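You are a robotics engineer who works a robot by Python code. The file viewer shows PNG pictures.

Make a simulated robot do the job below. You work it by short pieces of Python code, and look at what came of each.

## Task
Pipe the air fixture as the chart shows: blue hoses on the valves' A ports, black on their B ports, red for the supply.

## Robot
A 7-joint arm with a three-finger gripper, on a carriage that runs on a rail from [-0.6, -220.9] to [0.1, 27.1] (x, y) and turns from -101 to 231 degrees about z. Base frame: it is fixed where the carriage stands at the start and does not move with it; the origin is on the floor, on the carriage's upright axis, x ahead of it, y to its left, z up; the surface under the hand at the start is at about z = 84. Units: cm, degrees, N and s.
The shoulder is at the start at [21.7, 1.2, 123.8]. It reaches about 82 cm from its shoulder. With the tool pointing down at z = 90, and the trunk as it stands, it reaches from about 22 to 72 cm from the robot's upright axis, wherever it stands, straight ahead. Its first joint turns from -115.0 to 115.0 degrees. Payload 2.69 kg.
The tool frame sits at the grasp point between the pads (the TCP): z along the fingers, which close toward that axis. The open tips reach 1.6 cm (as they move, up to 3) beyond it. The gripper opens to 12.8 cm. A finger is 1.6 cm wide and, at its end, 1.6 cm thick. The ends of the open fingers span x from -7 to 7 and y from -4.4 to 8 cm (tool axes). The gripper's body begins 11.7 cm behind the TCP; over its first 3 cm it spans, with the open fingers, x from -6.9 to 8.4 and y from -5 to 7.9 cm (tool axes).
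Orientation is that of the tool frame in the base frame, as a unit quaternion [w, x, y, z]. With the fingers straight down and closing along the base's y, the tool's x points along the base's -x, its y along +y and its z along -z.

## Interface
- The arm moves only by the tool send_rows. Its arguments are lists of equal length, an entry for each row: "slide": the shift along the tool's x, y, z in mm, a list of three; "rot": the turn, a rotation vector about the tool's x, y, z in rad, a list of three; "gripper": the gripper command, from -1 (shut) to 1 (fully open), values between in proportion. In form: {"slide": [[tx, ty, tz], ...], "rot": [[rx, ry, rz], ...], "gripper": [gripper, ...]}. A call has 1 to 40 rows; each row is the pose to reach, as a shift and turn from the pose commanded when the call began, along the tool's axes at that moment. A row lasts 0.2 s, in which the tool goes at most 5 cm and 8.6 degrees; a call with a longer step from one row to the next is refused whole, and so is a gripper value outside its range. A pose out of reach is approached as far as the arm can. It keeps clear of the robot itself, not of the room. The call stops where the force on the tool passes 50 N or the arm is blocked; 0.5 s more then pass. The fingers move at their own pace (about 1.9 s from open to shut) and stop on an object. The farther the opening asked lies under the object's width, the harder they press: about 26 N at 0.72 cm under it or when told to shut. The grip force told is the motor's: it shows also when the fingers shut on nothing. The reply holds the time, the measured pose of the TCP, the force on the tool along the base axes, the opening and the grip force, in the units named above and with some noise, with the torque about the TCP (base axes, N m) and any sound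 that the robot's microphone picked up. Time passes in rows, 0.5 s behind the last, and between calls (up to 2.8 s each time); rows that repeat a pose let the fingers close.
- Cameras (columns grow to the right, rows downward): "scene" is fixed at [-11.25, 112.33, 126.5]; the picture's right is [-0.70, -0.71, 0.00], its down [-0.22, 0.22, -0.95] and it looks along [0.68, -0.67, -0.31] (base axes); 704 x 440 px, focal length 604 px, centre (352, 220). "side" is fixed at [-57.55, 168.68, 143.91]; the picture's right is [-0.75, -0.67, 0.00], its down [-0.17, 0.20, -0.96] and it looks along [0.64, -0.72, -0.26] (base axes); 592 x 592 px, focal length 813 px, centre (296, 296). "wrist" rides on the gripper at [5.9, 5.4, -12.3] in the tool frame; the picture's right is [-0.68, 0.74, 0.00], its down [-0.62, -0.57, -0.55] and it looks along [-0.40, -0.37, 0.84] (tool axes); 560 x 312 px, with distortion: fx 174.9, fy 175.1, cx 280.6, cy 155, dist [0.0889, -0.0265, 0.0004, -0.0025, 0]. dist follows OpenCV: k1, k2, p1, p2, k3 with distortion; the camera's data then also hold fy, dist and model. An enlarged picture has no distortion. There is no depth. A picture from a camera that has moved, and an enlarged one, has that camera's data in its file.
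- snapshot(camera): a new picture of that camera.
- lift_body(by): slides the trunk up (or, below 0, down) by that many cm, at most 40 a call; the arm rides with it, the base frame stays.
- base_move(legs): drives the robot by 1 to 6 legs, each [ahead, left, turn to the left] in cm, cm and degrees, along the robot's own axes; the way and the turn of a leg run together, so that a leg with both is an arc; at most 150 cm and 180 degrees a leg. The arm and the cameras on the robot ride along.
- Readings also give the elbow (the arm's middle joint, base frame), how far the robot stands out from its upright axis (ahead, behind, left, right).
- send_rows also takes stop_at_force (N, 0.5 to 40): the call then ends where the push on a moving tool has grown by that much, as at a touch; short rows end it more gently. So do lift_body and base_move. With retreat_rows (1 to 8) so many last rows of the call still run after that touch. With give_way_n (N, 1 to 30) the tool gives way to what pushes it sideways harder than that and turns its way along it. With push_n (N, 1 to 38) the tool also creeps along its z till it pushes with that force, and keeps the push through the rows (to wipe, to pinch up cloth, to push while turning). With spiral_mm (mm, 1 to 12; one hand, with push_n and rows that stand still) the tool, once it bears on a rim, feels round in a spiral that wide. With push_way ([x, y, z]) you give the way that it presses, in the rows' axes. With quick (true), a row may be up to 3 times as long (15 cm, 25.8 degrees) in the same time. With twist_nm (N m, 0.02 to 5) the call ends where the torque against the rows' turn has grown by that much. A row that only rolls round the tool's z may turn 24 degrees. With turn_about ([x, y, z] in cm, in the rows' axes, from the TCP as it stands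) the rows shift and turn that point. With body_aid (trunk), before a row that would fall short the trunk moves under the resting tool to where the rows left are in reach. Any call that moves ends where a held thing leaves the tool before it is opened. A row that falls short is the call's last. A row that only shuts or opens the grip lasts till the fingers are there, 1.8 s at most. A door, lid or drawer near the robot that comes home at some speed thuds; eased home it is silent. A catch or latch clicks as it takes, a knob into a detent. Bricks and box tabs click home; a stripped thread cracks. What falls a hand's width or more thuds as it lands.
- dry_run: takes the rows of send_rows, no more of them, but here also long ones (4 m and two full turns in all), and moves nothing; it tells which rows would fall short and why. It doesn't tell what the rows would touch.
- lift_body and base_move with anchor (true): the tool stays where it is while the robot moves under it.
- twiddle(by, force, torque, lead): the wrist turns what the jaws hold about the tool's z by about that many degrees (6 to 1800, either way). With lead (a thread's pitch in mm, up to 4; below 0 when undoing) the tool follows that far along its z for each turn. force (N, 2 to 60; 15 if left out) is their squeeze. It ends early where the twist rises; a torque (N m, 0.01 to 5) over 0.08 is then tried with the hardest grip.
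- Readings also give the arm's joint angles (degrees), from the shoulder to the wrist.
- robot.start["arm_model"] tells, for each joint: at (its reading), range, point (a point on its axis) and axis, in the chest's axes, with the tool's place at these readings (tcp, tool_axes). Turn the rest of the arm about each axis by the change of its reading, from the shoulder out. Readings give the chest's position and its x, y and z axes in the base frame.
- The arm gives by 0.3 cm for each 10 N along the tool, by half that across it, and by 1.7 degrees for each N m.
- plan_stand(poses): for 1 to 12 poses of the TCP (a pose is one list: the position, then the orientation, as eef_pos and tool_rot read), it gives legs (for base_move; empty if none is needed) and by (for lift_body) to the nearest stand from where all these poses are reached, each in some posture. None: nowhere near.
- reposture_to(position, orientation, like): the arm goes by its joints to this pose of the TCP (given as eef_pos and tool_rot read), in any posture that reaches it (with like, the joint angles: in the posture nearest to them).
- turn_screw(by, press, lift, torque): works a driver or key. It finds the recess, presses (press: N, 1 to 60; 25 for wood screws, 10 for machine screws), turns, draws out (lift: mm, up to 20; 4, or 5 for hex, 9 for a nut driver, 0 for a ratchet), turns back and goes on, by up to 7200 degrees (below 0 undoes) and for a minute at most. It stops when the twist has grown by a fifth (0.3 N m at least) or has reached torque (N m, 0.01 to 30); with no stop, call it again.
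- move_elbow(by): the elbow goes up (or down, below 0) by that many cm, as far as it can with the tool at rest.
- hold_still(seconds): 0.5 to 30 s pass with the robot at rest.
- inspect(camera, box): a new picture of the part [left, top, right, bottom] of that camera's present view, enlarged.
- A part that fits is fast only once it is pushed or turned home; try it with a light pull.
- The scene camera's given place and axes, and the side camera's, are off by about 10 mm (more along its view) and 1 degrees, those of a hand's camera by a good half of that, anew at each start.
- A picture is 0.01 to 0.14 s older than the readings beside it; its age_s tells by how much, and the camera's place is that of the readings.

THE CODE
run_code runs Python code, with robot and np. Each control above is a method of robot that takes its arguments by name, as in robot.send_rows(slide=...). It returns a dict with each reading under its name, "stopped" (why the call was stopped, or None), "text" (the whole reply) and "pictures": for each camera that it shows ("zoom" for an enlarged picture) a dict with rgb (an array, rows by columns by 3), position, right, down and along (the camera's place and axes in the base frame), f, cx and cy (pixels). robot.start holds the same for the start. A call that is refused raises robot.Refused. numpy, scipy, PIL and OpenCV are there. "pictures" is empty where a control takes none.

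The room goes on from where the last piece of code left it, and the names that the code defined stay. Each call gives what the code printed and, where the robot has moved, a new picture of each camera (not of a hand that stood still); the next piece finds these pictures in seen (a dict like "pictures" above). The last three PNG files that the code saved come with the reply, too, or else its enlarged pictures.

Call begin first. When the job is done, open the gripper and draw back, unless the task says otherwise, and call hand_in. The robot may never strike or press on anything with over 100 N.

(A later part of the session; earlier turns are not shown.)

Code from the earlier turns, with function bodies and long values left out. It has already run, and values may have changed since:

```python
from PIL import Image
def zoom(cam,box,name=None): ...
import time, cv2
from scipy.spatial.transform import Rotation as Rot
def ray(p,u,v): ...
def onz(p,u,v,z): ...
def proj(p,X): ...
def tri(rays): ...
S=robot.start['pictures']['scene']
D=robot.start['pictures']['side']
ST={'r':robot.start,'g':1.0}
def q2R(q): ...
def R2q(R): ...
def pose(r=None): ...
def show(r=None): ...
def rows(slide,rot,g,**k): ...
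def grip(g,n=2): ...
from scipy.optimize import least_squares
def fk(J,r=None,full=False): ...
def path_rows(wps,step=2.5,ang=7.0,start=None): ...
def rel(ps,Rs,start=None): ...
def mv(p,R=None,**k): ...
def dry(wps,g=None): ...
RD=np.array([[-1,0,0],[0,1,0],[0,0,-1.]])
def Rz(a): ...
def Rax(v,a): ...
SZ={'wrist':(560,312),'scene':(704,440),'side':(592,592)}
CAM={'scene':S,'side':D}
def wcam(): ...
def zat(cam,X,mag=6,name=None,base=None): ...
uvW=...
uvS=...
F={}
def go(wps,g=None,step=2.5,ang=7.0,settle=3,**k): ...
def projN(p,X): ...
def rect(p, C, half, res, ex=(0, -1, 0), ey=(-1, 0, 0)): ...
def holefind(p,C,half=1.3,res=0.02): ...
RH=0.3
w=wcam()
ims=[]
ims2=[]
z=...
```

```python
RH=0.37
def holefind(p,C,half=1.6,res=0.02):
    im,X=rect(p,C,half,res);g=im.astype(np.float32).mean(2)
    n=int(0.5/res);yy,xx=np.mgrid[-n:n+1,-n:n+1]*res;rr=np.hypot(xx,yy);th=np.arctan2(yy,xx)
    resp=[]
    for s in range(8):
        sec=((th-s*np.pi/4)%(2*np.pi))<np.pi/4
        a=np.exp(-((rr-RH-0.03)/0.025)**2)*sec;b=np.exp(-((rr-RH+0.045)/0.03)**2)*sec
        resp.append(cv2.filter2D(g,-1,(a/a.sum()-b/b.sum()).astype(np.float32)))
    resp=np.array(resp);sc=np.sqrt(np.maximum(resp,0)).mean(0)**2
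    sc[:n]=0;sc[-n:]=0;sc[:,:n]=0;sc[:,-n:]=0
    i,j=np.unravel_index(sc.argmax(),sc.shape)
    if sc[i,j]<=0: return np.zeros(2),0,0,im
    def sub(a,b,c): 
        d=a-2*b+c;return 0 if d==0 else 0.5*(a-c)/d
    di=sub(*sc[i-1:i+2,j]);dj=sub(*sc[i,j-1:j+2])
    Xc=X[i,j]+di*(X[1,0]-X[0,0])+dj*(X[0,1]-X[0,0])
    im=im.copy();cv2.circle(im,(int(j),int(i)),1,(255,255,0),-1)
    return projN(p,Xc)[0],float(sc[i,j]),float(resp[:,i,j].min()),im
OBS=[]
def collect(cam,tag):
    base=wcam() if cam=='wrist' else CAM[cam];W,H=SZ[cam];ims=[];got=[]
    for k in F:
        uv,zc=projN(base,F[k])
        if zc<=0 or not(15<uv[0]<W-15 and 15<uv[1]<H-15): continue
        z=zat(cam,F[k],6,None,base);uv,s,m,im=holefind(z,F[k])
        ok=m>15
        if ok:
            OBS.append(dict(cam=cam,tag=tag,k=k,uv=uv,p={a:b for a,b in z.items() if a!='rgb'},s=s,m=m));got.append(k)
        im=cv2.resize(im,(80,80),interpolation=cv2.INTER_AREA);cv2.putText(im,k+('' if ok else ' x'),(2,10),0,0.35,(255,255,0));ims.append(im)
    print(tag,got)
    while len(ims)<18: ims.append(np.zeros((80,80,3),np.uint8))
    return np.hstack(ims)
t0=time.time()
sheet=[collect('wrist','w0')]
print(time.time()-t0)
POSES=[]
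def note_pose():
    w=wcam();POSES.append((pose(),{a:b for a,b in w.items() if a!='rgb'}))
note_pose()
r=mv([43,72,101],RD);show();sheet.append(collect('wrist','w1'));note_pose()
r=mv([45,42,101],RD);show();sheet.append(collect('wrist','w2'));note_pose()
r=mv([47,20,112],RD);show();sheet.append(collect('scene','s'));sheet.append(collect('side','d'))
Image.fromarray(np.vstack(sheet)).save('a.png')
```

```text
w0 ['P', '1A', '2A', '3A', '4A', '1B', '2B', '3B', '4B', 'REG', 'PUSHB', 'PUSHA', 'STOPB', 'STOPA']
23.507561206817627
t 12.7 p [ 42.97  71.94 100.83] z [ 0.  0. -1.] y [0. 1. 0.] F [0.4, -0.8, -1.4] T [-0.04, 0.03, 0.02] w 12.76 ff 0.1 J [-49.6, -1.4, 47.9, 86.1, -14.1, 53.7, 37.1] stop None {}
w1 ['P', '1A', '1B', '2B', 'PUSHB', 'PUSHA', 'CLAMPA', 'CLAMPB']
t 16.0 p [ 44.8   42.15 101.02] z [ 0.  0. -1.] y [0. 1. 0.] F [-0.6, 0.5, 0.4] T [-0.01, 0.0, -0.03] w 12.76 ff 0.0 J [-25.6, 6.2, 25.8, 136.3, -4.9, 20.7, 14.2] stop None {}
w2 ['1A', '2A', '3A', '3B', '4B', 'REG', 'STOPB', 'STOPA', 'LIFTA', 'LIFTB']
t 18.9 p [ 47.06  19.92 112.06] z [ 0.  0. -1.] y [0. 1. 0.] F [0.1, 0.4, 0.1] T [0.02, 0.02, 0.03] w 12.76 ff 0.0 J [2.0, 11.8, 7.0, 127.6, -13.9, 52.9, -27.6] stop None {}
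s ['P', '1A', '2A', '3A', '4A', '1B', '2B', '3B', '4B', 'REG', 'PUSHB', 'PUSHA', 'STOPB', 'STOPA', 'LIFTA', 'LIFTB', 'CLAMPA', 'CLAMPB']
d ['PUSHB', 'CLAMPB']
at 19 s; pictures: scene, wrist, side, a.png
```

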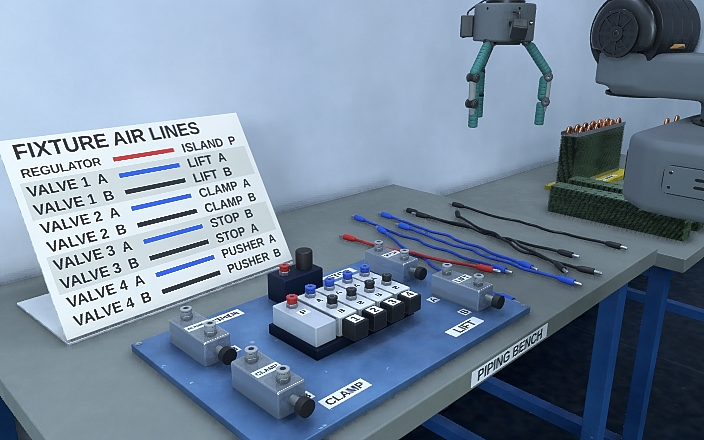

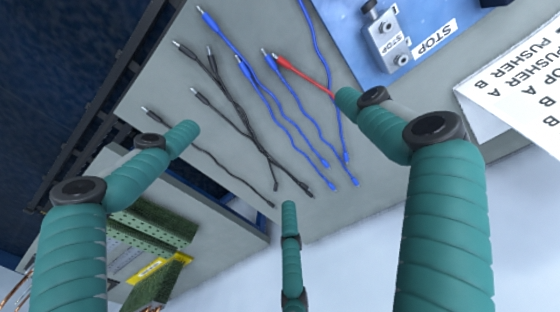

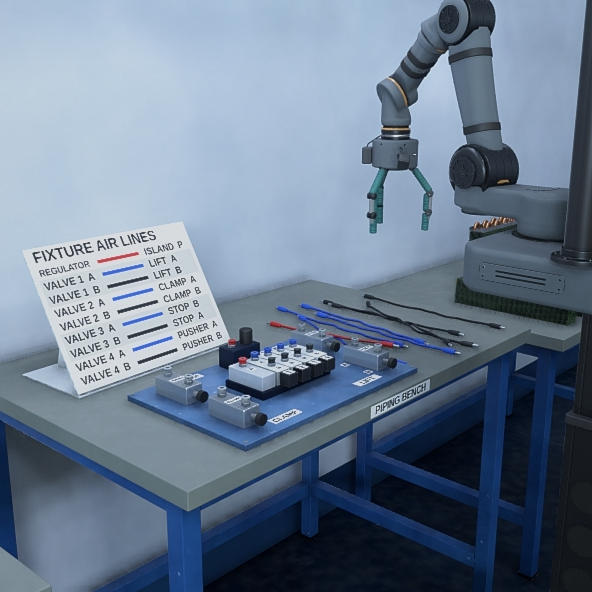

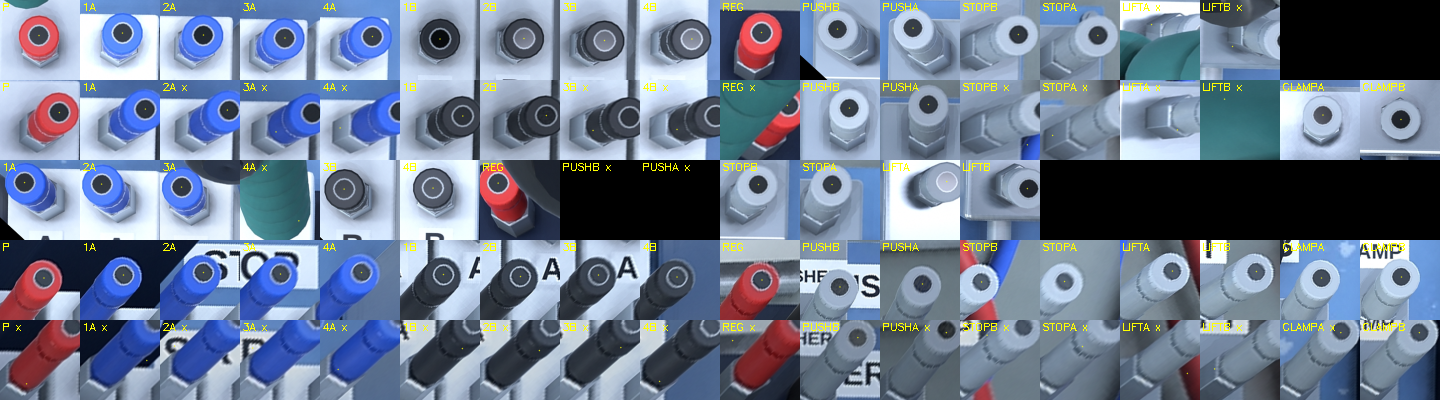

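```python
CORR={'wrist':np.zeros(6),'scene':np.zeros(6),'side':np.zeros(6)}
def fix(p,cam,c=None):
    if p.get('fixed'): return p
    c=CORR[cam] if c is None else c
    M=np.array([p['right'],p['down'],p['along']],float).T
    U,_,Vt=np.linalg.svd(M);M=U@Vt
    M2=M@Rot.from_rotvec(c[3:]).as_matrix()
    q=dict(p);q['position']=np.array(p['position'],float)+M@c[:3];q['right'],q['down'],q['along']=M2.T;q['fixed']=True
    return q
def raw(p): return p
def BA():
    keys=list(F);cams=list(CORR)
    x0=np.concatenate([np.concatenate([F[k] for k in keys])]+[CORR[c] for c in cams])
    def res(x):
        P={k:x[3*i:3*i+3] for i,k in enumerate(keys)};n=3*len(keys)
        C={c:x[n+6*i:n+6*i+6] for i,c in enumerate(cams)}
        out=[]
        for o in OBS:
            p=fix(o['p'],o['cam'],C[o['cam']]);X=P[o['k']] if 'X' not in o else o['X']
            uv,zc=projN(p,X);out+=list((uv-o['uv'])*zc/p['f']/0.03)
        for c in cams:
            s=0.6 if c=='wrist' else 1.2
            out+=list(C[c][:3]/s)+list(C[c][3:]/np.radians(s))
        return np.array(out)
    s=least_squares(res,x0,loss='soft_l1')
    x=s.x;n=3*len(keys)
    for i,k in enumerate(keys): F[k]=x[3*i:3*i+3]
    for i,c in enumerate(cams): CORR[c]=x[n+6*i:n+6*i+6]
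    e=np.linalg.norm(res(x)[:2*len(OBS)].reshape(-1,2),axis=1)*0.03
    print('rms',np.sqrt((e**2).mean()),'median',np.median(e),[(o['tag'],o['k'],round(v,2)) for o,v in zip(OBS,e) if v>0.1])
    for c in cams: print(c,CORR[c][:3],np.degrees(CORR[c][3:]))
    return e
e=BA()
for k in F: print(k,F[k])
def collect(cam,tag,keys=None):
    base=fix(wcam() if cam=='wrist' else CAM[cam],cam);W,H=SZ[cam];ims=[];got=[]
    for k in (keys or F):
        uv,zc=projN(base,F[k])
        if zc<=0 or not(15<uv[0]<W-15 and 15<uv[1]<H-15): continue
        z=zat(cam,F[k],6,None,base);uv,s,m,im=holefind(fix(z,cam),F[k])
        ok=m>12
        if ok:
            OBS.append(dict(cam=cam,tag=tag,k=k,uv=uv,p={a:b for a,b in z.items() if a!='rgb'},s=s,m=m));got.append(k)
        im=cv2.resize(im,(80,80),interpolation=cv2.INTER_AREA);cv2.putText(im,k+('' if ok else ' x'),(2,10),0,0.35,(255,255,0));ims.append(im)
    print(tag,got)
    while len(ims)<18: ims.append(np.zeros((80,80,3),np.uint8))
    return np.hstack(ims)
sheet=[collect('side','d')]
r=go([([45,45,108],Rz(45)@RD),([45,50,102],Rz(90)@RD)]);show();sheet.append(collect('wrist','w3'));note_pose()
r=mv([46,68,102],Rz(150)@RD);show();sheet.append(collect('wrist','w4'));note_pose()
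Image.fromarray(np.vstack(sheet)).save('a.png')
```

```text
rms 0.024713535892081112 median 0.017249378156857415 []
wrist [-0.07 -0.14  0.27] [ 1.13  0.16 -1.08]
scene [-0.03 -0.63 -0.11] [-0.2   0.05 -0.62]
side [-0.04 -0.25  0.22] [-0.07  0.06 -1.03]
P [48.16 64.92 91.02]
1A [48.99 60.9  90.98]
2A [48.96 57.19 90.98]
3A [48.95 53.49 90.99]
4A [48.93 49.79 91.  ]
1B [44.36 60.92 91.05]
2B [44.37 57.21 91.03]
3B [44.36 53.5  91.03]
4B [44.35 49.79 91.03]
REG [57.95 58.48 90.89]
PUSHB [50.74 76.34 90.13]
PUSHA [56.73 76.34 90.07]
STOPB [50.7  38.32 90.07]
STOPA [56.65 38.35 90.02]
LIFTA [41.76 38.28 90.12]
LIFTB [35.75 38.32 90.19]
CLAMPA [41.79 76.33 90.19]
CLAMPB [35.78 76.34 90.24]
d ['P', '1A', '2A', '3A', '4A', '1B', '2B', '3B', 'REG', 'PUSHB', 'PUSHA', 'STOPB', 'STOPA', 'LIFTA', 'LIFTB', 'CLAMPA', 'CLAMPB']
t 23.1 p [ 44.85  49.84 101.97] z [-0. -0. -1.] y [-1.    0.01  0.  ] F [0.1, 0.0, -0.2] T [0.0, 0.01, -0.01] w 12.76 ff 0.0 J [-21.2, -15.0, 28.4, 125.8, -8.3, 30.1, -60.3] stop None {}
w3 ['P', '1A', '2A', '3A', '4A', '1B', '2B', '3B', '4B', 'REG', 'PUSHB', 'PUSHA', 'STOPB']
t 25.7 p [ 46.15  68.21 101.86] z [ 0.  0. -1.] y [-0.5  -0.86 -0.  ] F [-0.5, 0.7, -0.3] T [-0.03, -0.02, 0.0] w 12.76 ff 0.1 J [-29.8, -21.9, 46.8, 85.4, -14.8, 55.6, -112.7] stop None {}
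w4 ['1B', '2B', 'PUSHB', 'CLAMPA', 'CLAMPB']
at 26 s; pictures: scene, wrist, side, a.png
```

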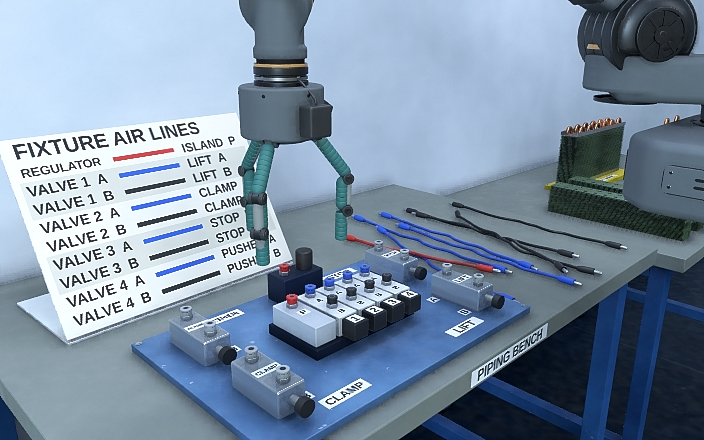

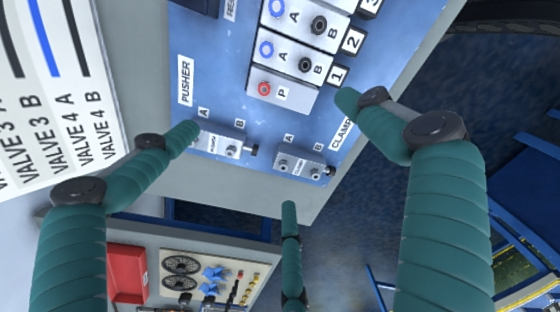

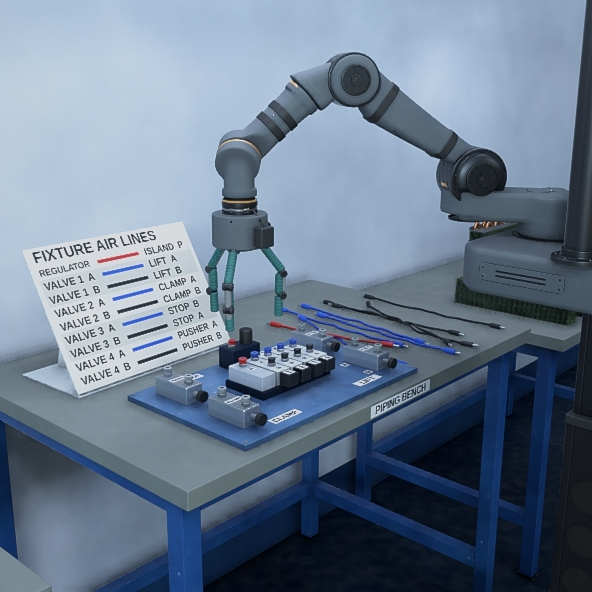

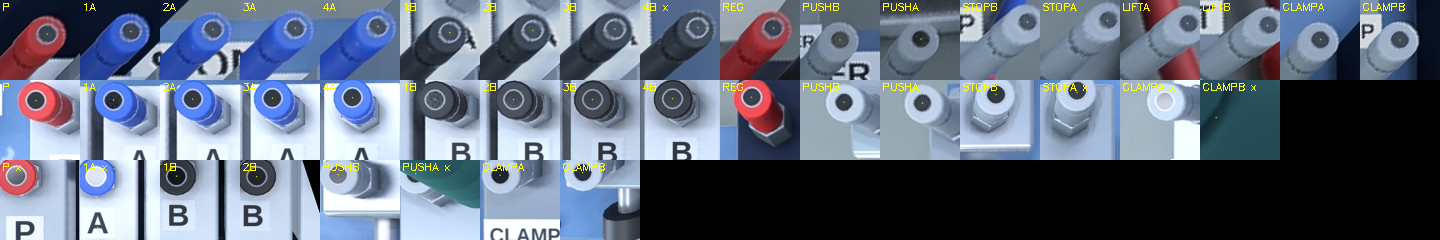

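```python
e=BA()
sheet=[]
R1=Rax([1,0,0],35)@Rz(60)@RD
print(R1[:,2]);print(dry([([46,60,106],Rz(90)@RD),([46,58,104],R1)])['text'])
r=go([([46,60,106],Rz(90)@RD),([46,58,104],R1)]);show();sheet.append(collect('wrist','w5'));note_pose()
R2=Rax([0,1,0],-35)@Rz(-90)@RD
print(R2[:,2]);print(dry([([46,58,108],RD),([50,58,106],R2)])['text'])
e=BA()
Image.fromarray(np.vstack(sheet)).save('a.png')
```

```text
rms 0.033132473794632564 median 0.021725793835949223 [('w2', '3B', np.float64(0.1))]
wrist [ 0.43 -0.52  0.16] [ 0.56  0.44 -0.72]
scene [-0.55  0.25 -0.34] [ 0.33  0.02 -0.17]
side [0.14 0.3  0.56] [-0.  -0.2 -0.2]
[ 0.    0.57 -0.82]
every row is in reach
t 29.6 p [ 45.91  57.83 104.06] z [-0.    0.57 -0.82] y [-0.87  0.41  0.29] F [-0.1, 0.3, 0.1] T [0.01, 0.01, 0.03] w 12.76 ff 0.0 J [-2.2, -28.6, 32.2, 130.5, 85.1, 34.5, -127.4] stop None {}
w5 ['P', '1A', '2A', '4A', '1B', '2B', '3B', '4B', 'REG', 'PUSHB', 'PUSHA', 'CLAMPA', 'CLAMPB']
[ 0.57  0.   -0.82]
every row is in reach
rms 0.03971855725052671 median 0.022064748749901678 [('w4', 'PUSHB', np.float64(0.11))]
wrist [ 0.43 -0.42 -0.03] [ 0.54  0.45 -0.85]
scene [-0.44  0.11 -0.42] [ 0.37 -0.05 -0.25]
side [0.34 0.22 0.5 ] [ 0.04 -0.27 -0.27]
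at 30 s; pictures: scene, wrist, side, a.png
```

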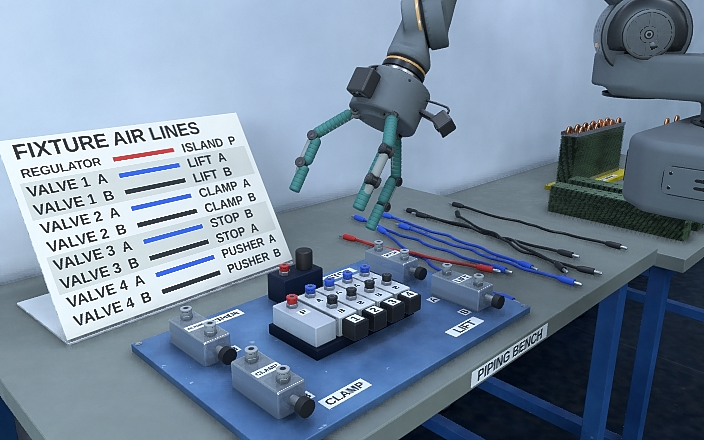

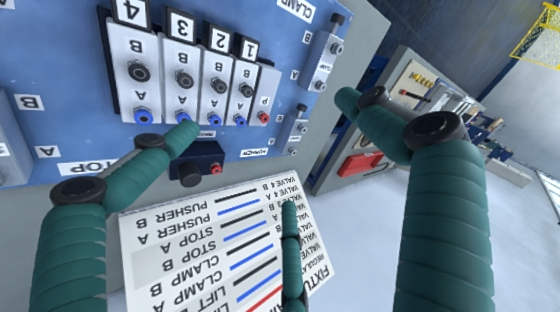

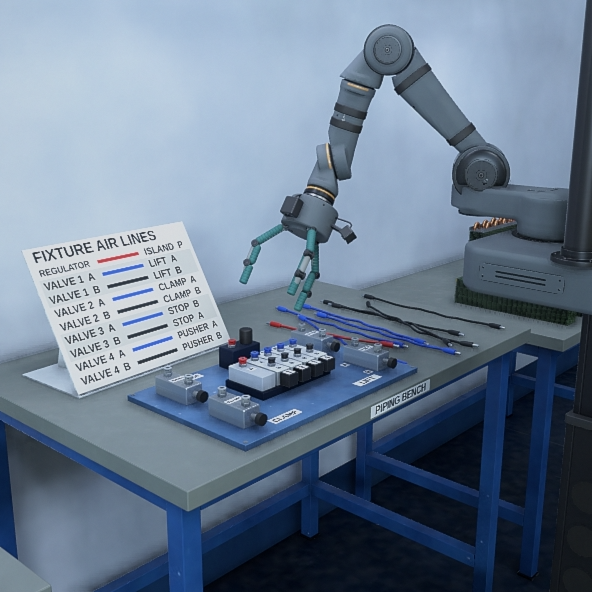

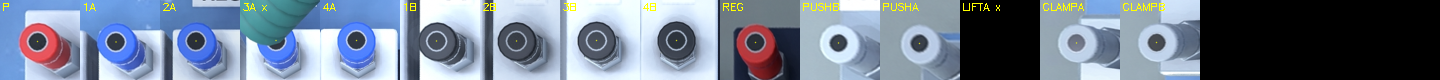

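```python
r=go([([46,56,108],RD),([50,56,106],R2)]);show();sheet=[collect('wrist','w6')];note_pose()
e=BA()
for k in F: print(k,F[k])
for (p,R),w in POSES:
    M=np.array([w['right'],w['down'],w['along']]).T
    print(R.T@(w['position']-p),np.degrees(Rot.from_matrix(R.T@M).as_rotvec()))
Image.fromarray(np.vstack(sheet)).save('a.png')
w=fix(wcam(),'wrist')
im,X=rect(w,[46,57,85.2],(28,20),0.05);Image.fromarray(im).save('b.png')
```

```text
t 37.5 p [ 50.15  55.98 105.99] z [ 0.57 -0.   -0.82] y [ 0.82 -0.    0.57] F [0.0, 0.8, 1.3] T [-0.01, 0.0, -0.03] w 12.76 ff 0.2 J [54.7, -120.3, 54.8, 71.2, -59.4, 55.9, 170.0] stop None {}
w6 ['P', '2A', '2B', '3B', '4B', 'REG', 'STOPB', 'STOPA', 'LIFTA', 'LIFTB', 'CLAMPA']
rms 0.04316088044580588 median 0.025842470198957187 [('w3', 'PUSHB', np.float64(0.11))]
wrist [ 0.34 -0.42 -0.04] [ 0.46  0.7  -0.84]
scene [-0.24 -0.16 -0.46] [ 0.22 -0.19 -0.23]
side [ 0.7  -0.25  0.42] [-0.11 -0.41 -0.25]
P [48.45 65.54 91.29]
1A [49.27 61.51 91.26]
2A [49.25 57.82 91.27]
3A [49.26 54.11 91.27]
4A [49.23 50.44 91.28]
1B [44.67 61.51 91.27]
2B [44.67 57.82 91.25]
3B [44.66 54.12 91.25]
4B [44.66 50.42 91.25]
REG [58.24 59.13 91.28]
PUSHB [51.06 76.93 90.39]
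PUSHA [57.04 76.94 90.42]
STOPB [51.08 38.9  90.33]
STOPA [57.09 38.9  90.32]
LIFTA [42.09 38.9  90.32]
LIFTB [36.08 38.91 90.32]
CLAMPA [42.09 76.91 90.37]
CLAMPB [36.09 76.9  90.35]
[  6.07   5.31 -12.23] [-16.81 -38.31 128.1 ]
[  5.98   5.38 -12.35] [-16.85 -38.26 128.02]
[  5.89   5.39 -12.27] [-16.68 -38.26 128.06]
[  5.9    5.63 -12.39] [-16.71 -38.44 127.98]
[  5.86   5.46 -12.32] [-16.9  -38.17 127.98]
[  5.86   5.44 -12.26] [-16.81 -38.13 128.05]
[  5.94   5.43 -12.38] [-16.7  -38.35 128.  ]
at 38 s; pictures: scene, wrist, side, a.png, b.png
```

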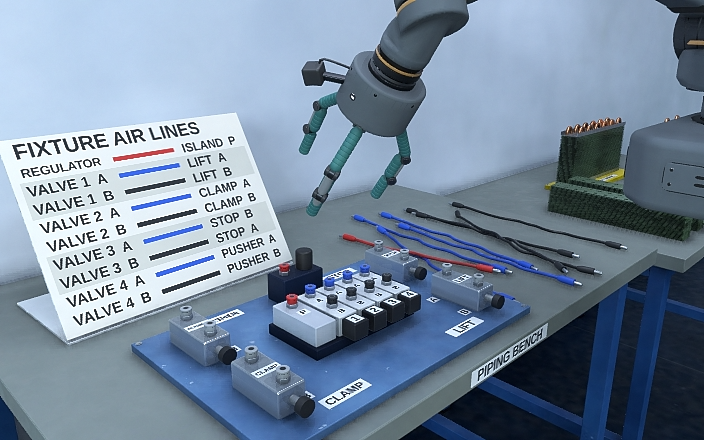

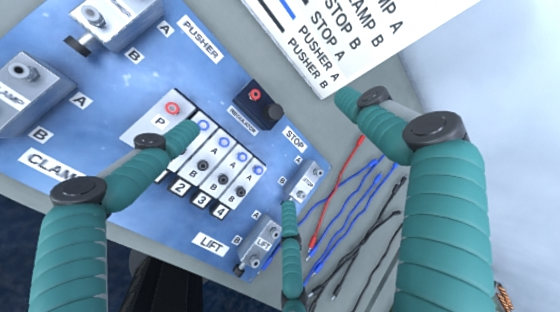

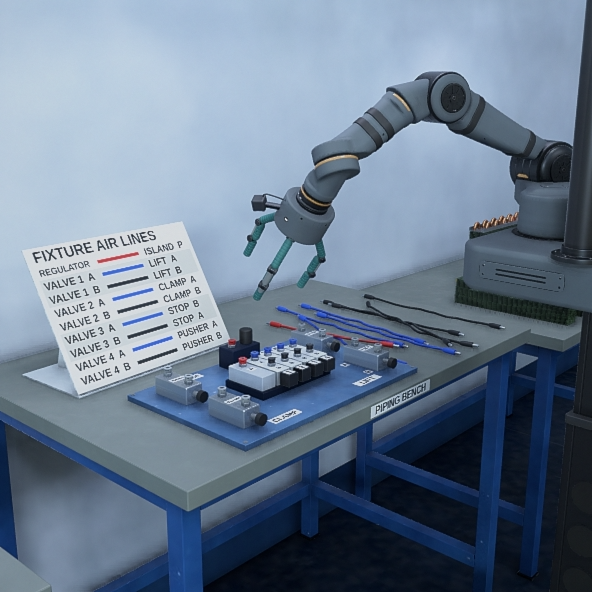

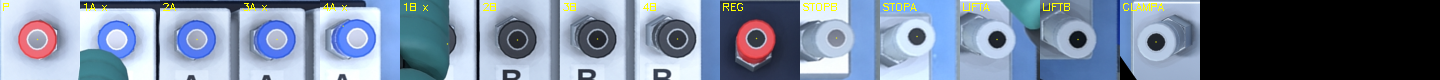

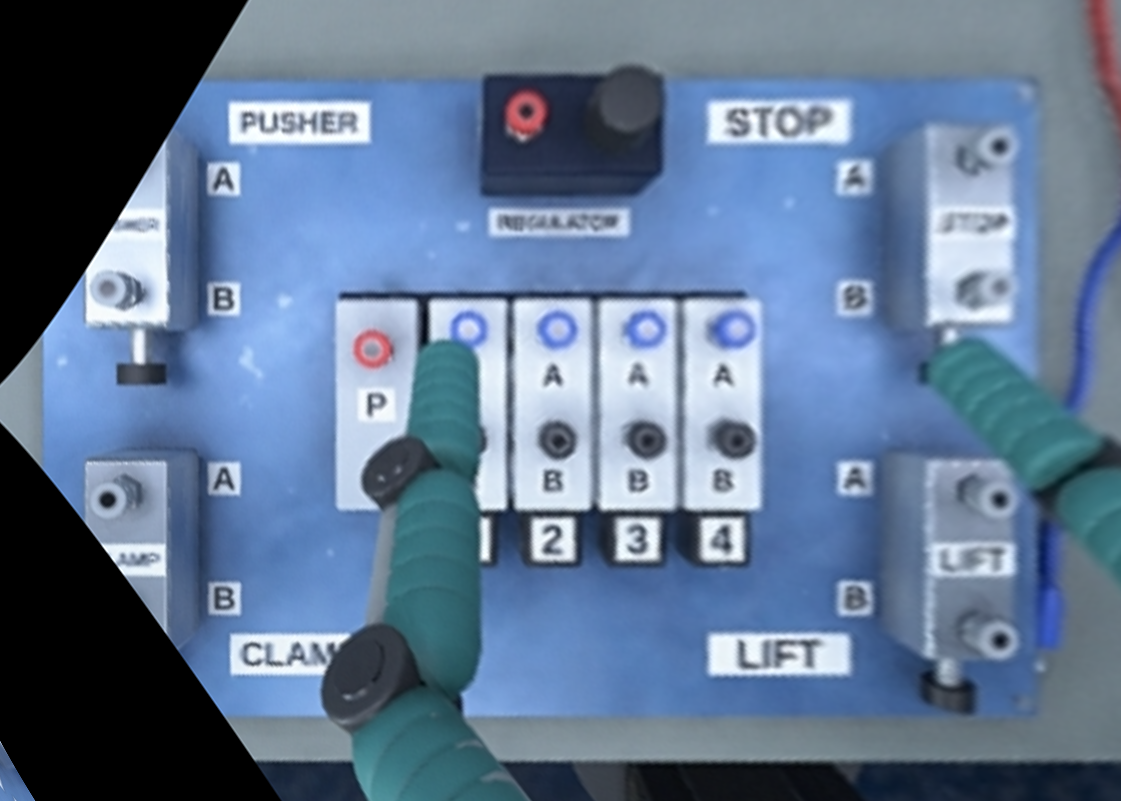

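```python
def hold(s=0.5):
    ST['r']=robot.hold_still(seconds=s);return ST['r']
def repost(p,R,like=None):
    k={} if like is None else {'like':[float(a) for a in like]}
    ST['r']=robot.reposture_to(position=[float(a) for a in p],orientation=R2q(R),**k);return ST['r']
r=repost([50,45,114],RD,[-20,0,20,115,-10,50,15]);show()
hold();show()
r=mv([46,14,104],Rz(-42.5+90)@RD);show()
for i in range(3): hold();show()
w=fix(wcam(),'wrist')
im,X=rect(w,[53,14,84.3],(25,30),0.06);Image.fromarray(im).save('b.png')
```

```text
t 41.4 p [ 50.07  45.01 114.11] z [ 0.  0. -1.] y [-0.  1.  0.] F [-0.3, -0.4, 0.9] T [0.04, 0.03, 0.02] w 12.76 ff 0.1 J [-19.8, -4.0, 15.2, 109.9, -17.1, 64.1, 6.3] stop None {}
t 41.9 p [ 50.07  45.01 114.1 ] z [-0.  0. -1.] y [-0.  1.  0.] F [0.5, -0.4, 0.0] T [0.01, 0.02, -0.01] w 12.76 ff 0.0 J [-19.8, -4.0, 15.3, 109.8, -17.2, 64.2, 6.3] stop None {}
t 45.5 p [ 45.86  14.1  103.89] z [ 0.  0. -1.] y [-0.74  0.68  0.  ] F [-0.6, 0.6, 1.2] T [0.01, 0.02, -0.02] w 12.76 ff 0.1 J [22.0, -7.1, 19.9, 135.1, -7.3, 29.0, -69.4] stop None {}
t 46.0 p [ 45.86  14.14 103.89] z [ 0.  0. -1.] y [-0.74  0.68  0.  ] F [0.5, 0.2, -0.2] T [-0.01, 0.0, 0.0] w 12.76 ff 0.0 J [22.0, -7.1, 19.9, 135.2, -7.4, 29.0, -69.3] stop None {}
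t 46.5 p [ 45.86  14.14 103.9 ] z [ 0.  0. -1.] y [-0.74  0.68  0.  ] F [0.2, 0.5, -0.2] T [0.0, 0.03, -0.01] w 12.76 ff 0.0 J [22.0, -7.1, 19.9, 135.1, -7.4, 29.0, -69.3] stop None {}
t 47.0 p [ 45.86  14.14 103.89] z [ 0.  0. -1.] y [-0.74  0.68  0.  ] F [-0.3, 0.3, -0.1] T [0.02, 0.0, -0.01] w 12.76 ff 0.1 J [22.0, -7.1, 19.9, 135.1, -7.4, 29.0, -69.3] stop None {}
at 47 s; pictures: scene, wrist, side, b.png
```

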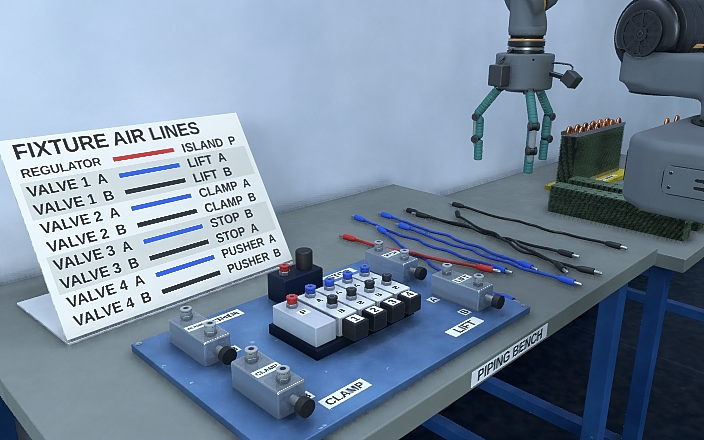

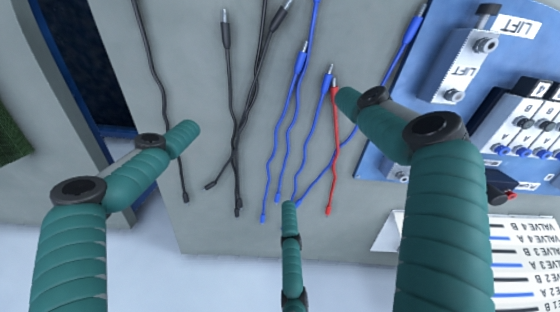

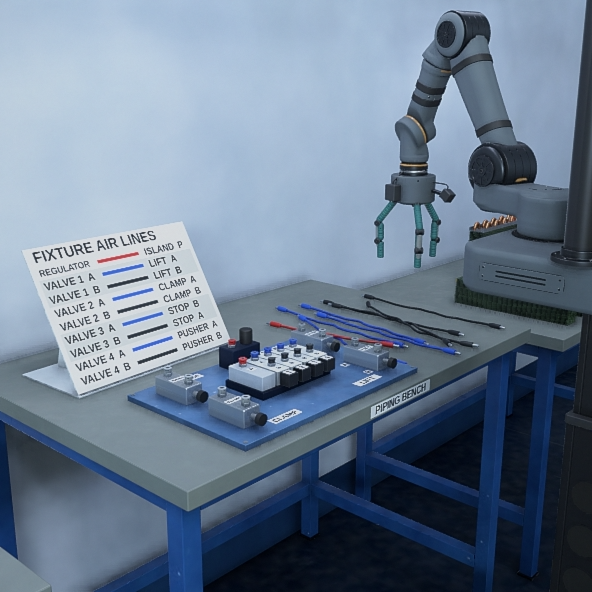

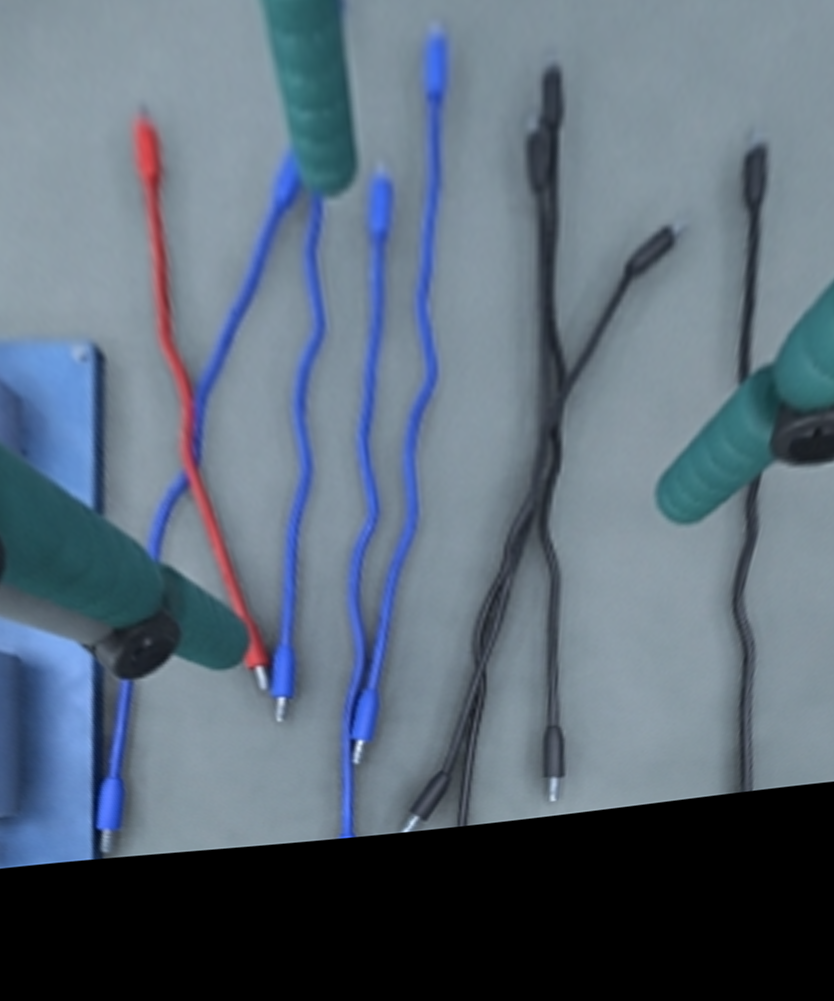

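```python
def Z(cam,X,mag=6,name=None):
    base=fix(wcam() if cam=='wrist' else CAM[cam],cam)
    return fix(zat(cam,X,mag,name,base),cam)
def gridim(im,half,res,C,step=1.0):
    return im
zw=Z('wrist',[37.3,5.8,84.7],6,'a.png');zs=Z('scene',[37.3,5.8,84.7],6,'b.png')
im,X=rect(zw,[37.3,5.8,84.7],4,0.01);Image.fromarray(im).save('c.png')
```

```text
at 47 s; pictures: a.png, b.png, c.png
```

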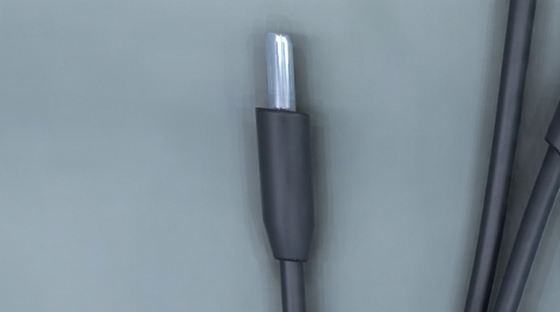

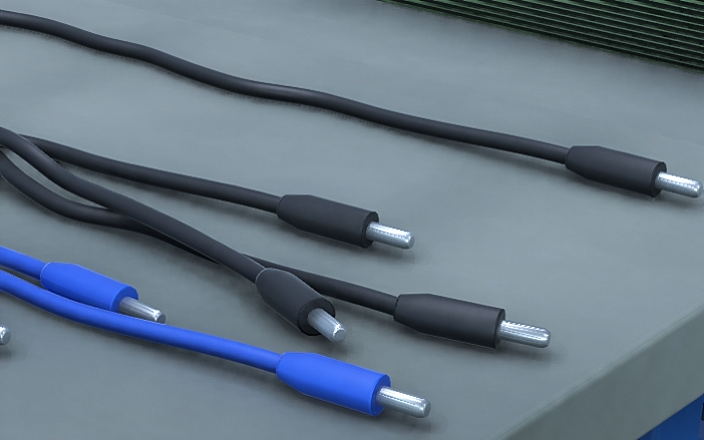

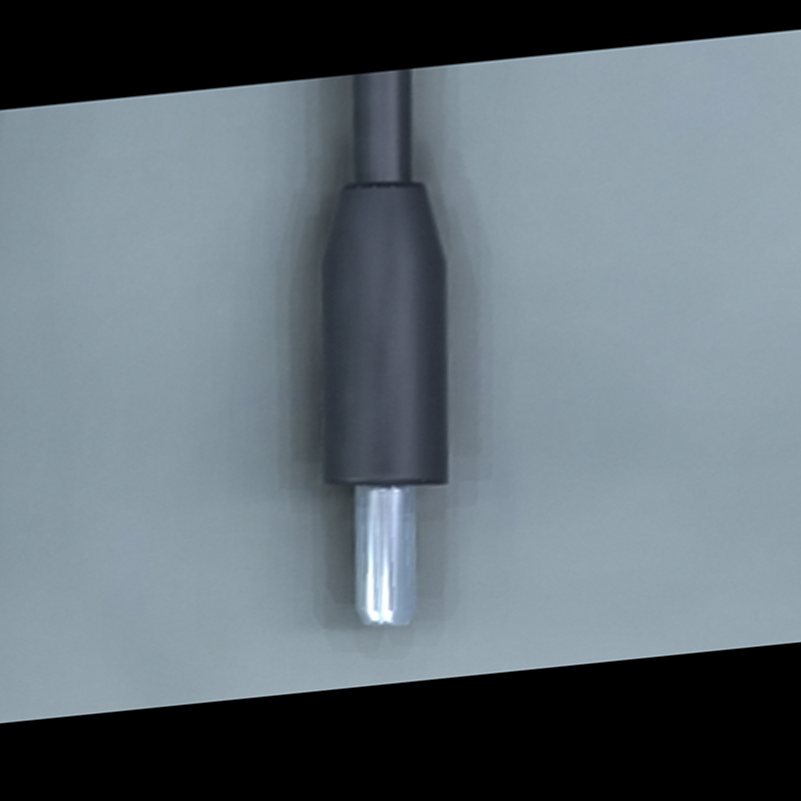

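```python
from scipy.ndimage import map_coordinates, gaussian_filter
from scipy.optimize import minimize
LS=1.4;RS=0.3;RSL=0.61
def unit(v): v=np.array(v,float);return v/np.linalg.norm(v)
def endpts(p,T,u,big=1.0):
    # silhouette points of a hose end (tip T, u toward the tip) and their outward normals
    v=unit(T-2.2*u-p['position']);n=unit(np.cross(u,v));m=np.cross(n,u)  # m: away from camera
    P=[];N=[];L=[]
    for s in np.linspace(0.2,LS-0.15,8):
        for sg in(1,-1): P.append(T-s*u+sg*RS*n);N.append(sg*n);L.append(0)
    for s in np.linspace(LS+0.1,LS+2.1,12):
        for sg in(1,-1): P.append(T-s*u+sg*RSL*big*n);N.append(sg*n);L.append(1)
    for s in np.linspace(2.3,2.9,4):
        for sg in(1,-1): P.append(T-(LS+s)*u+sg*(RSL-(s-2.2)/0.8*0.21)*big*n);N.append(sg*n);L.append(2)
    sg=1 if u@v<0 else -1   # tip toward the camera: outline is the far half of the tip circle
    for a in np.radians([30,60,90,120,150]):
        d=np.cos(a)*n+np.sin(a)*m*(-1 if u@v<0 else -1)*(-1 if u@v<0 else 1)
        P.append(T-0.01*u+0.24*d);N.append(u);L.append(3)
    for a in np.radians([15,40,65,90,115,140,165]):
        d=np.cos(a)*n-np.sin(a)*m
        P.append(T-LS*u+RSL*big*d);N.append(u);L.append(4)
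    return np.array(P),np.array(N),np.array(L)
def prep(p,sig):
    g=p['rgb'].astype(np.float32);g=np.sqrt(g/255)*255
    gx=np.stack([gaussian_filter(g[...,c],sig,order=(0,1)) for c in range(3)]);gy=np.stack([gaussian_filter(g[...,c],sig,order=(1,0)) for c in range(3)])
    return gx*sig,gy*sig
def escore(views,G,T,u,big=1.0,per=False):
    tot=[]
    for p,(gx,gy) in zip(views,G):
        P,N,L=endpts(p,T,u,big);uv,_=projN(p,P);uv2,_=projN(p,P+0.02*N);d=uv2-uv;d/=np.linalg.norm(d,axis=1)[:,None]+1e-9
        co=[uv[:,1],uv[:,0]];v=0
        for c in range(3):
            v=v+(map_coordinates(gx[c],co,order=1)*d[:,0]+map_coordinates(gy[c],co,order=1)*d[:,1])**2
        v=np.sqrt(v)
        tot.append((v/(v+15)).mean())
    return tot if per else sum(tot)
def fitend(views,T,u,sigs=(0.12,0.06,0.03),big=1.0,n0=0,spread=(0.3,6),prior=None):
    T=np.array(T,float);u=unit(u)
    for it,sg in enumerate(sigs):
        G=[prep(p,max(0.8,sg*p['f']/np.linalg.norm(T-p['position']))) for p in views]
        a=unit(np.cross(u,[0.3,0.2,1]));b=np.cross(u,a);C=T-2.2*u
        def dec(x):
            uu=unit(u+(x[3]*a+x[4]*b)/1.5);return C+x[:3]+2.2*uu,uu
        def f(x):
            t,uu=dec(x);return -escore(views,G,t,uu,big)+(prior(t,uu) if prior else 0)
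        starts=[np.zeros(5)]
        if it==0 and n0:
            rg=np.random.default_rng(0);c=[np.r_[rg.normal(0,spread[0],3),rg.normal(0,np.radians(spread[1])*1.5,2)] for _ in range(n0)]
            c.sort(key=f);starts+=c[:3]
        best=None
        for x0 in starts:
            s=minimize(f,x0,method='Nelder-Mead',options=dict(initial_simplex=x0+np.vstack([np.zeros(5),np.eye(5)*sg*1.2]),xatol=0.004,fatol=1e-4,maxfev=400))
            if best is None or s.fun<best.fun: best=s
        T,u=dec(best.x)
    return T,u,np.round(escore(views,G,T,u,big,True),2)
def overlay(views,T,u,name='a.png',big=1.0,half=3.6,extra=None):
    ims=[]
    for p in views:
        C=T-2.2*u;uvc,zc=projN(p,C);h=half*p['f']/zc;k=200/h
        M=np.array([[k,0,200-k*uvc[0]],[0,k,200-k*uvc[1]]]);im=cv2.warpAffine(p['rgb'],M,(400,400),flags=cv2.INTER_CUBIC)
        P,N,L=endpts(p,T,u,big);uv=projN(p,P)[0]*k+M[:,2]
        for q in uv: cv2.circle(im,(int(round(q[0]*8)),int(round(q[1]*8))),10,(255,255,0),-1,cv2.LINE_AA,3)
        if extra is not None:
            for q in projN(p,np.array(extra))[0]*k+M[:,2]: cv2.circle(im,(int(round(q[0]*8)),int(round(q[1]*8))),12,(255,0,255),-1,cv2.LINE_AA,3)
        ims.append(im)
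    im=np.hstack(ims)
    if name: Image.fromarray(im).save(name)
    return im
t0=time.time()
T,u,sc=fitend([zw,zs],[35.05,5.95,84.7],[-1,0,0],n0=200);print(T,u,sc,time.time()-t0)
overlay([zw,zs],T,u);
```

```text
[35.06  5.9  84.54] [-1.   -0.01 -0.01] [0.48 0.48] 3.689152717590332
at 47 s; pictures: a.png
```

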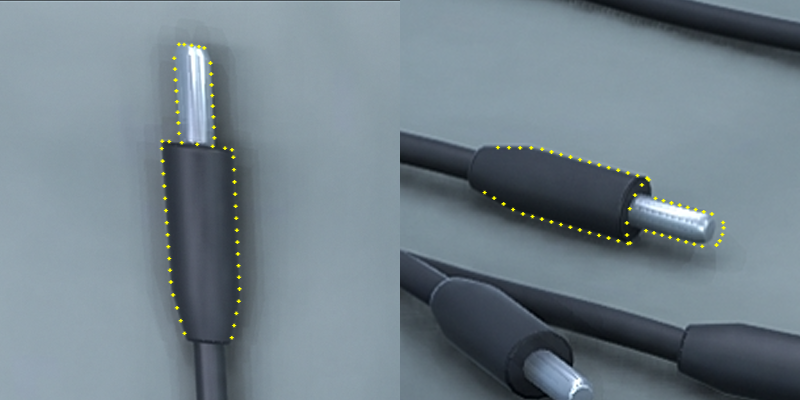

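```python
def gw(w): return float(np.clip(2*w/12.8-1,-1,1))
def mvp(p,R=None,tol=0.05,n=2,**k):
    R=pose()[1] if R is None else R
    r=mv(p,R,**k)
    for i in range(n):
        hold(0.5);q,Q=pose()
        if np.linalg.norm(q-p)<tol and Rot.from_matrix(Q.T@R).magnitude()<0.006: break
        r=mv(p,R,settle=3)
    return r
def probe(d,dist,f=3,step=0.1,**k):
    p,R=pose();d=unit(d);n=min(40,max(1,int(round(dist/step))))
    s=[list(10*R.T@d*dist*(i+1)/n) for i in range(n)]
    return rows(s,[[0,0,0]]*n,[ST['g']]*n,stop_at_force=f,**k)
Rv=Rz(-90)@RD   # finger A toward +x
print(Rv[:,1])
r=go([([48,0,100],RD)],g=gw(1.7));show()
r=mvp([48,0,88.2],Rv);show()
r=probe([0,0,-1],2.0,3,0.05);print(r['text'])
hold(1);print(ST['r']['text'])
z=Z('scene',[48,0,85.5],6,'a.png')
```

```text
[1. 0. 0.]
t 49.2 p [ 48.11  -0.2  100.24] z [-0. -0. -1.] y [ 0.  1. -0.] F [-0.5, 0.1, 0.1] T [0.02, 0.0, -0.01] w 1.77 ff 0.1 J [28.4, 6.1, 36.1, 115.0, -8.8, 33.5, -42.3] stop None {}
t 55.3 p [47.98  0.05 88.35] z [ 0.   -0.01 -1.  ] y [ 1. -0.  0.] F [-0.1, 0.7, 0.2] T [0.01, -0.01, 0.01] w 1.77 ff 0.0 J [14.0, 26.6, 57.7, 108.9, -4.9, 15.3, 47.1] stop None {}
time_s: 62.4
eef_pos: [48.05, -0.05, 86.94]
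tool_rot: [0.003, 0.708, 0.706, -0.001]
wrist_force: [-0.1, 0.9, 0.8]
torque: [0.0, -0.01, 0.05]
width: 1.77
finger_force: 0.1
joint angles: [13.9, 26.7, 60.4, 107.7, -4.6, 13.7, 47.6]
elbow: [41.72, 5.54, 137.07]
joints allow a turn about the tool's z of: [140.0, -230.0]
trunk travel left (down, up): [-87.5, 11.5]
robot x, y, heading: [-0.05, 26.29, 0.2]
stands out: [55.7, 21.8, 22.4, 268.4]
chest position: [0.07, 26.52, 125.78]
chest axes: [[1.0, 0.0048, 0.0001], [-0.0048, 1.0, 0.0], [-0.0001, 0.0, 1.0]]
stopped in row 33: the force on the tool changed by as much as was asked; the commanded pose now lies on the row's line, as far along as the tool got
time_s: 63.4
eef_pos: [48.05, -0.05, 86.94]
tool_rot: [0.003, 0.708, 0.706, -0.001]
wrist_force: [0.9, 0.5, -0.4]
mean force: [0.05, 0.07, 0.34]
torque: [0.0, 0.0, 0.0]
width: 1.77
finger_force: 0.0
joint angles: [13.9, 26.7, 60.4, 107.7, -4.6, 13.7, 47.6]
elbow: [41.72, 5.54, 137.07]
trunk travel left (down, up): [-87.5, 11.5]
robot x, y, heading: [-0.05, 26.28, 0.2]
stands out: [55.7, 21.9, 22.4, 268.4]
chest position: [0.08, 26.52, 125.78]
chest axes: [[1.0, 0.0047, 0.0], [-0.0047, 1.0, 0.0], [0.0, 0.0, 1.0]]
at 63 s; pictures: scene, wrist, side, a.png
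```

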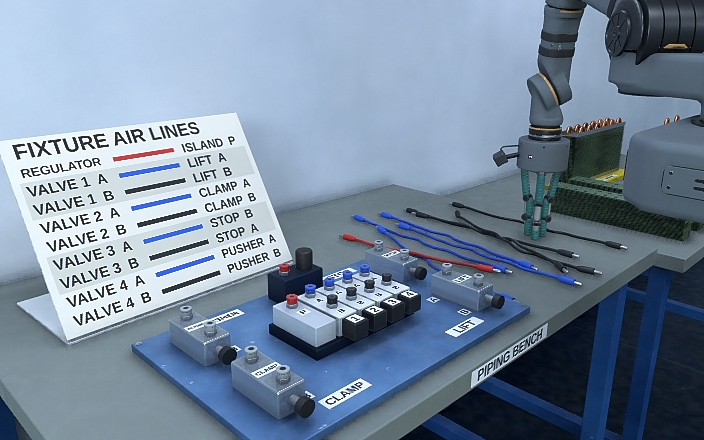

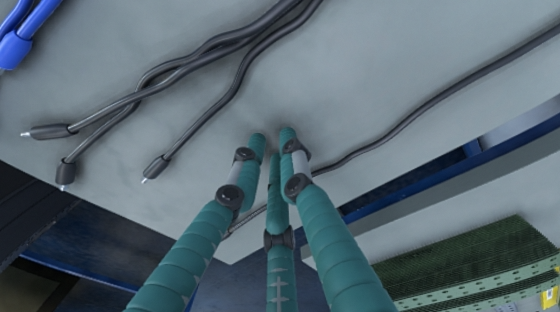

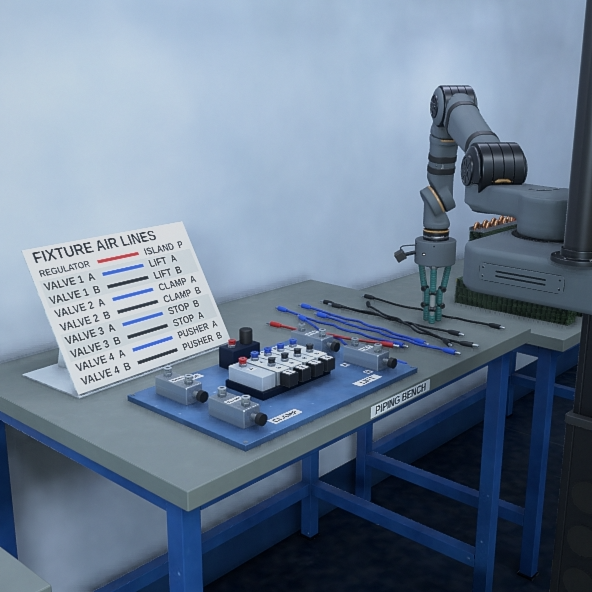

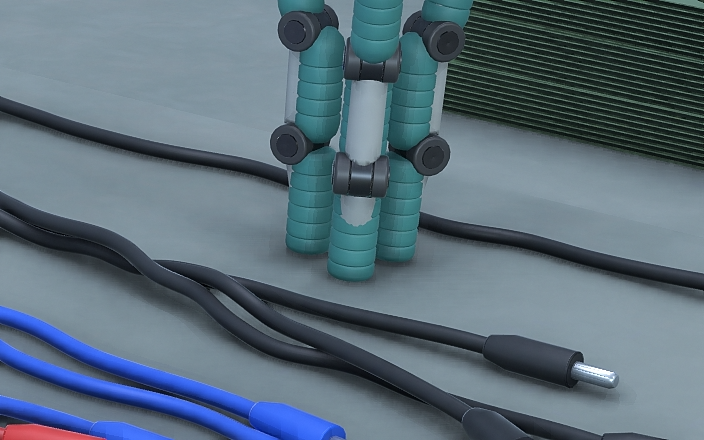

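```python
def Rpinch(u,up,al):
    u=unit(u);up=np.array(up,float);up=unit(up-(up@u)*u);a=np.radians(al)
    z=np.cos(a)*u-np.sin(a)*up;y=np.sin(a)*u+np.cos(a)*up
    return np.array([np.cross(y,z),y,z]).T
def creep(d,dist,inc=0.05,fmax=4):
    # small steps with a mean force after each
    out=[]
    for i in range(int(round(dist/inc))):
        p,R=pose();s=list(10*R.T@unit(d)*inc)
        r=rows([s]*3,[[0,0,0]]*3,[ST['g']]*3);out.append((r['eef_pos'],r.get('mean force',r['wrist_force'])));print(out[-1])
        if np.linalg.norm(out[-1][1])>fmax: break
    return out
o=creep([0,0,-1],0.4)
Rp=Rpinch([1,0,0],[0,0,1],45)
print(dry([([48,0,92],Rv),([58,-1,92],Rp),([58,-1,87],Rp)])['text'])
r=go([([48,0,92],Rv),([58,-1,92],Rp),([58,-1,88.2],Rp)]);show()
```

```text
([48.05, -0.05, 86.94], [-0.42, 0.07, 0.03])
([48.05, -0.04, 86.94], [0.51, 0.1, 2.76])
([48.04, -0.04, 86.93], [-0.63, -0.22, 5.7])
every row is in reach
t 68.7 p [57.93 -0.98 87.89] z [ 0.7   0.   -0.71] y [0.71 0.   0.7 ] F [0.0, 1.3, -0.2] T [0.01, 0.04, -0.01] w 1.77 ff 0.0 J [-31.5, 94.0, 78.1, 80.9, 82.9, 44.8, -71.0] stop None {}
at 69 s; pictures: scene, wrist, side
```

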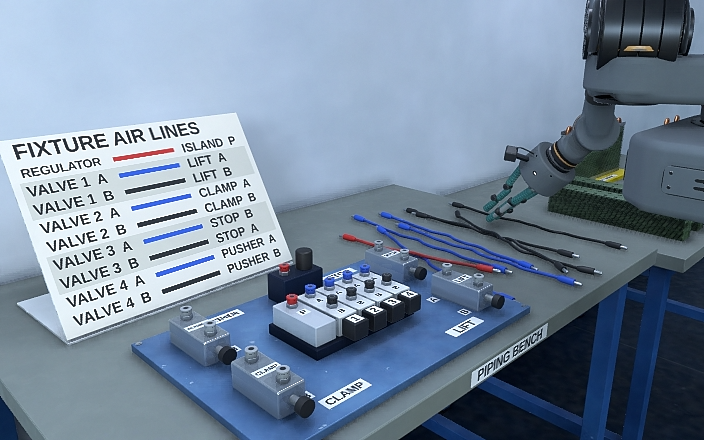

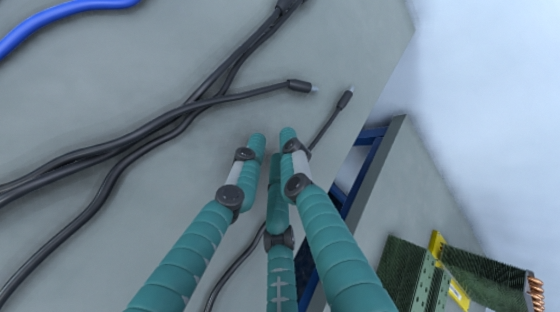

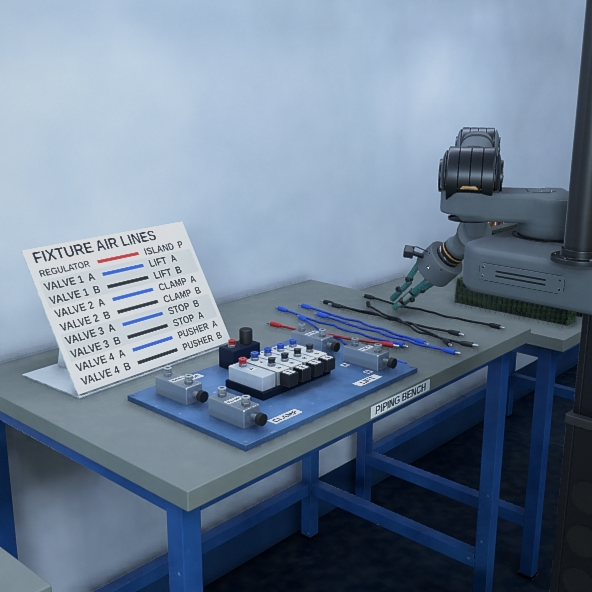

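```python
hold();show()
r=probe([0,0,-1],1.5,3,0.05);show()
o=creep([0,0,-1],0.4)
z=Z('scene',[60,-1,85.5],6,'a.png')
```

```text
t 69.2 p [57.93 -0.97 87.9 ] z [ 0.7   0.   -0.71] y [0.71 0.   0.7 ] F [0.8, 0.5, -0.1] T [0.03, -0.01, -0.01] w 1.77 ff 0.0 J [-31.6, 94.0, 78.0, 80.9, 82.9, 44.8, -71.0] stop None {}
t 73.8 p [57.91 -1.   87.14] z [ 0.7   0.   -0.71] y [0.71 0.   0.7 ] F [-0.5, -0.2, 1.5] T [-0.04, -0.01, -0.01] w 1.77 ff 0.1 J [-31.6, 94.1, 79.3, 80.1, 83.4, 44.9, -71.7] stop stopped in row 20: the force on the tool changed by as much as was asked; the commanded pose now lies on the row's line, as far along as the tool got {}
([57.91, -1.0, 87.14], [-1.39, 1.26, 2.56])
([57.91, -1.0, 87.14], [-1.5, 1.33, 2.58])
([57.91, -1.0, 87.14], [-2.32, 0.86, 4.52])
at 76 s; pictures: scene, wrist, side, a.png
```

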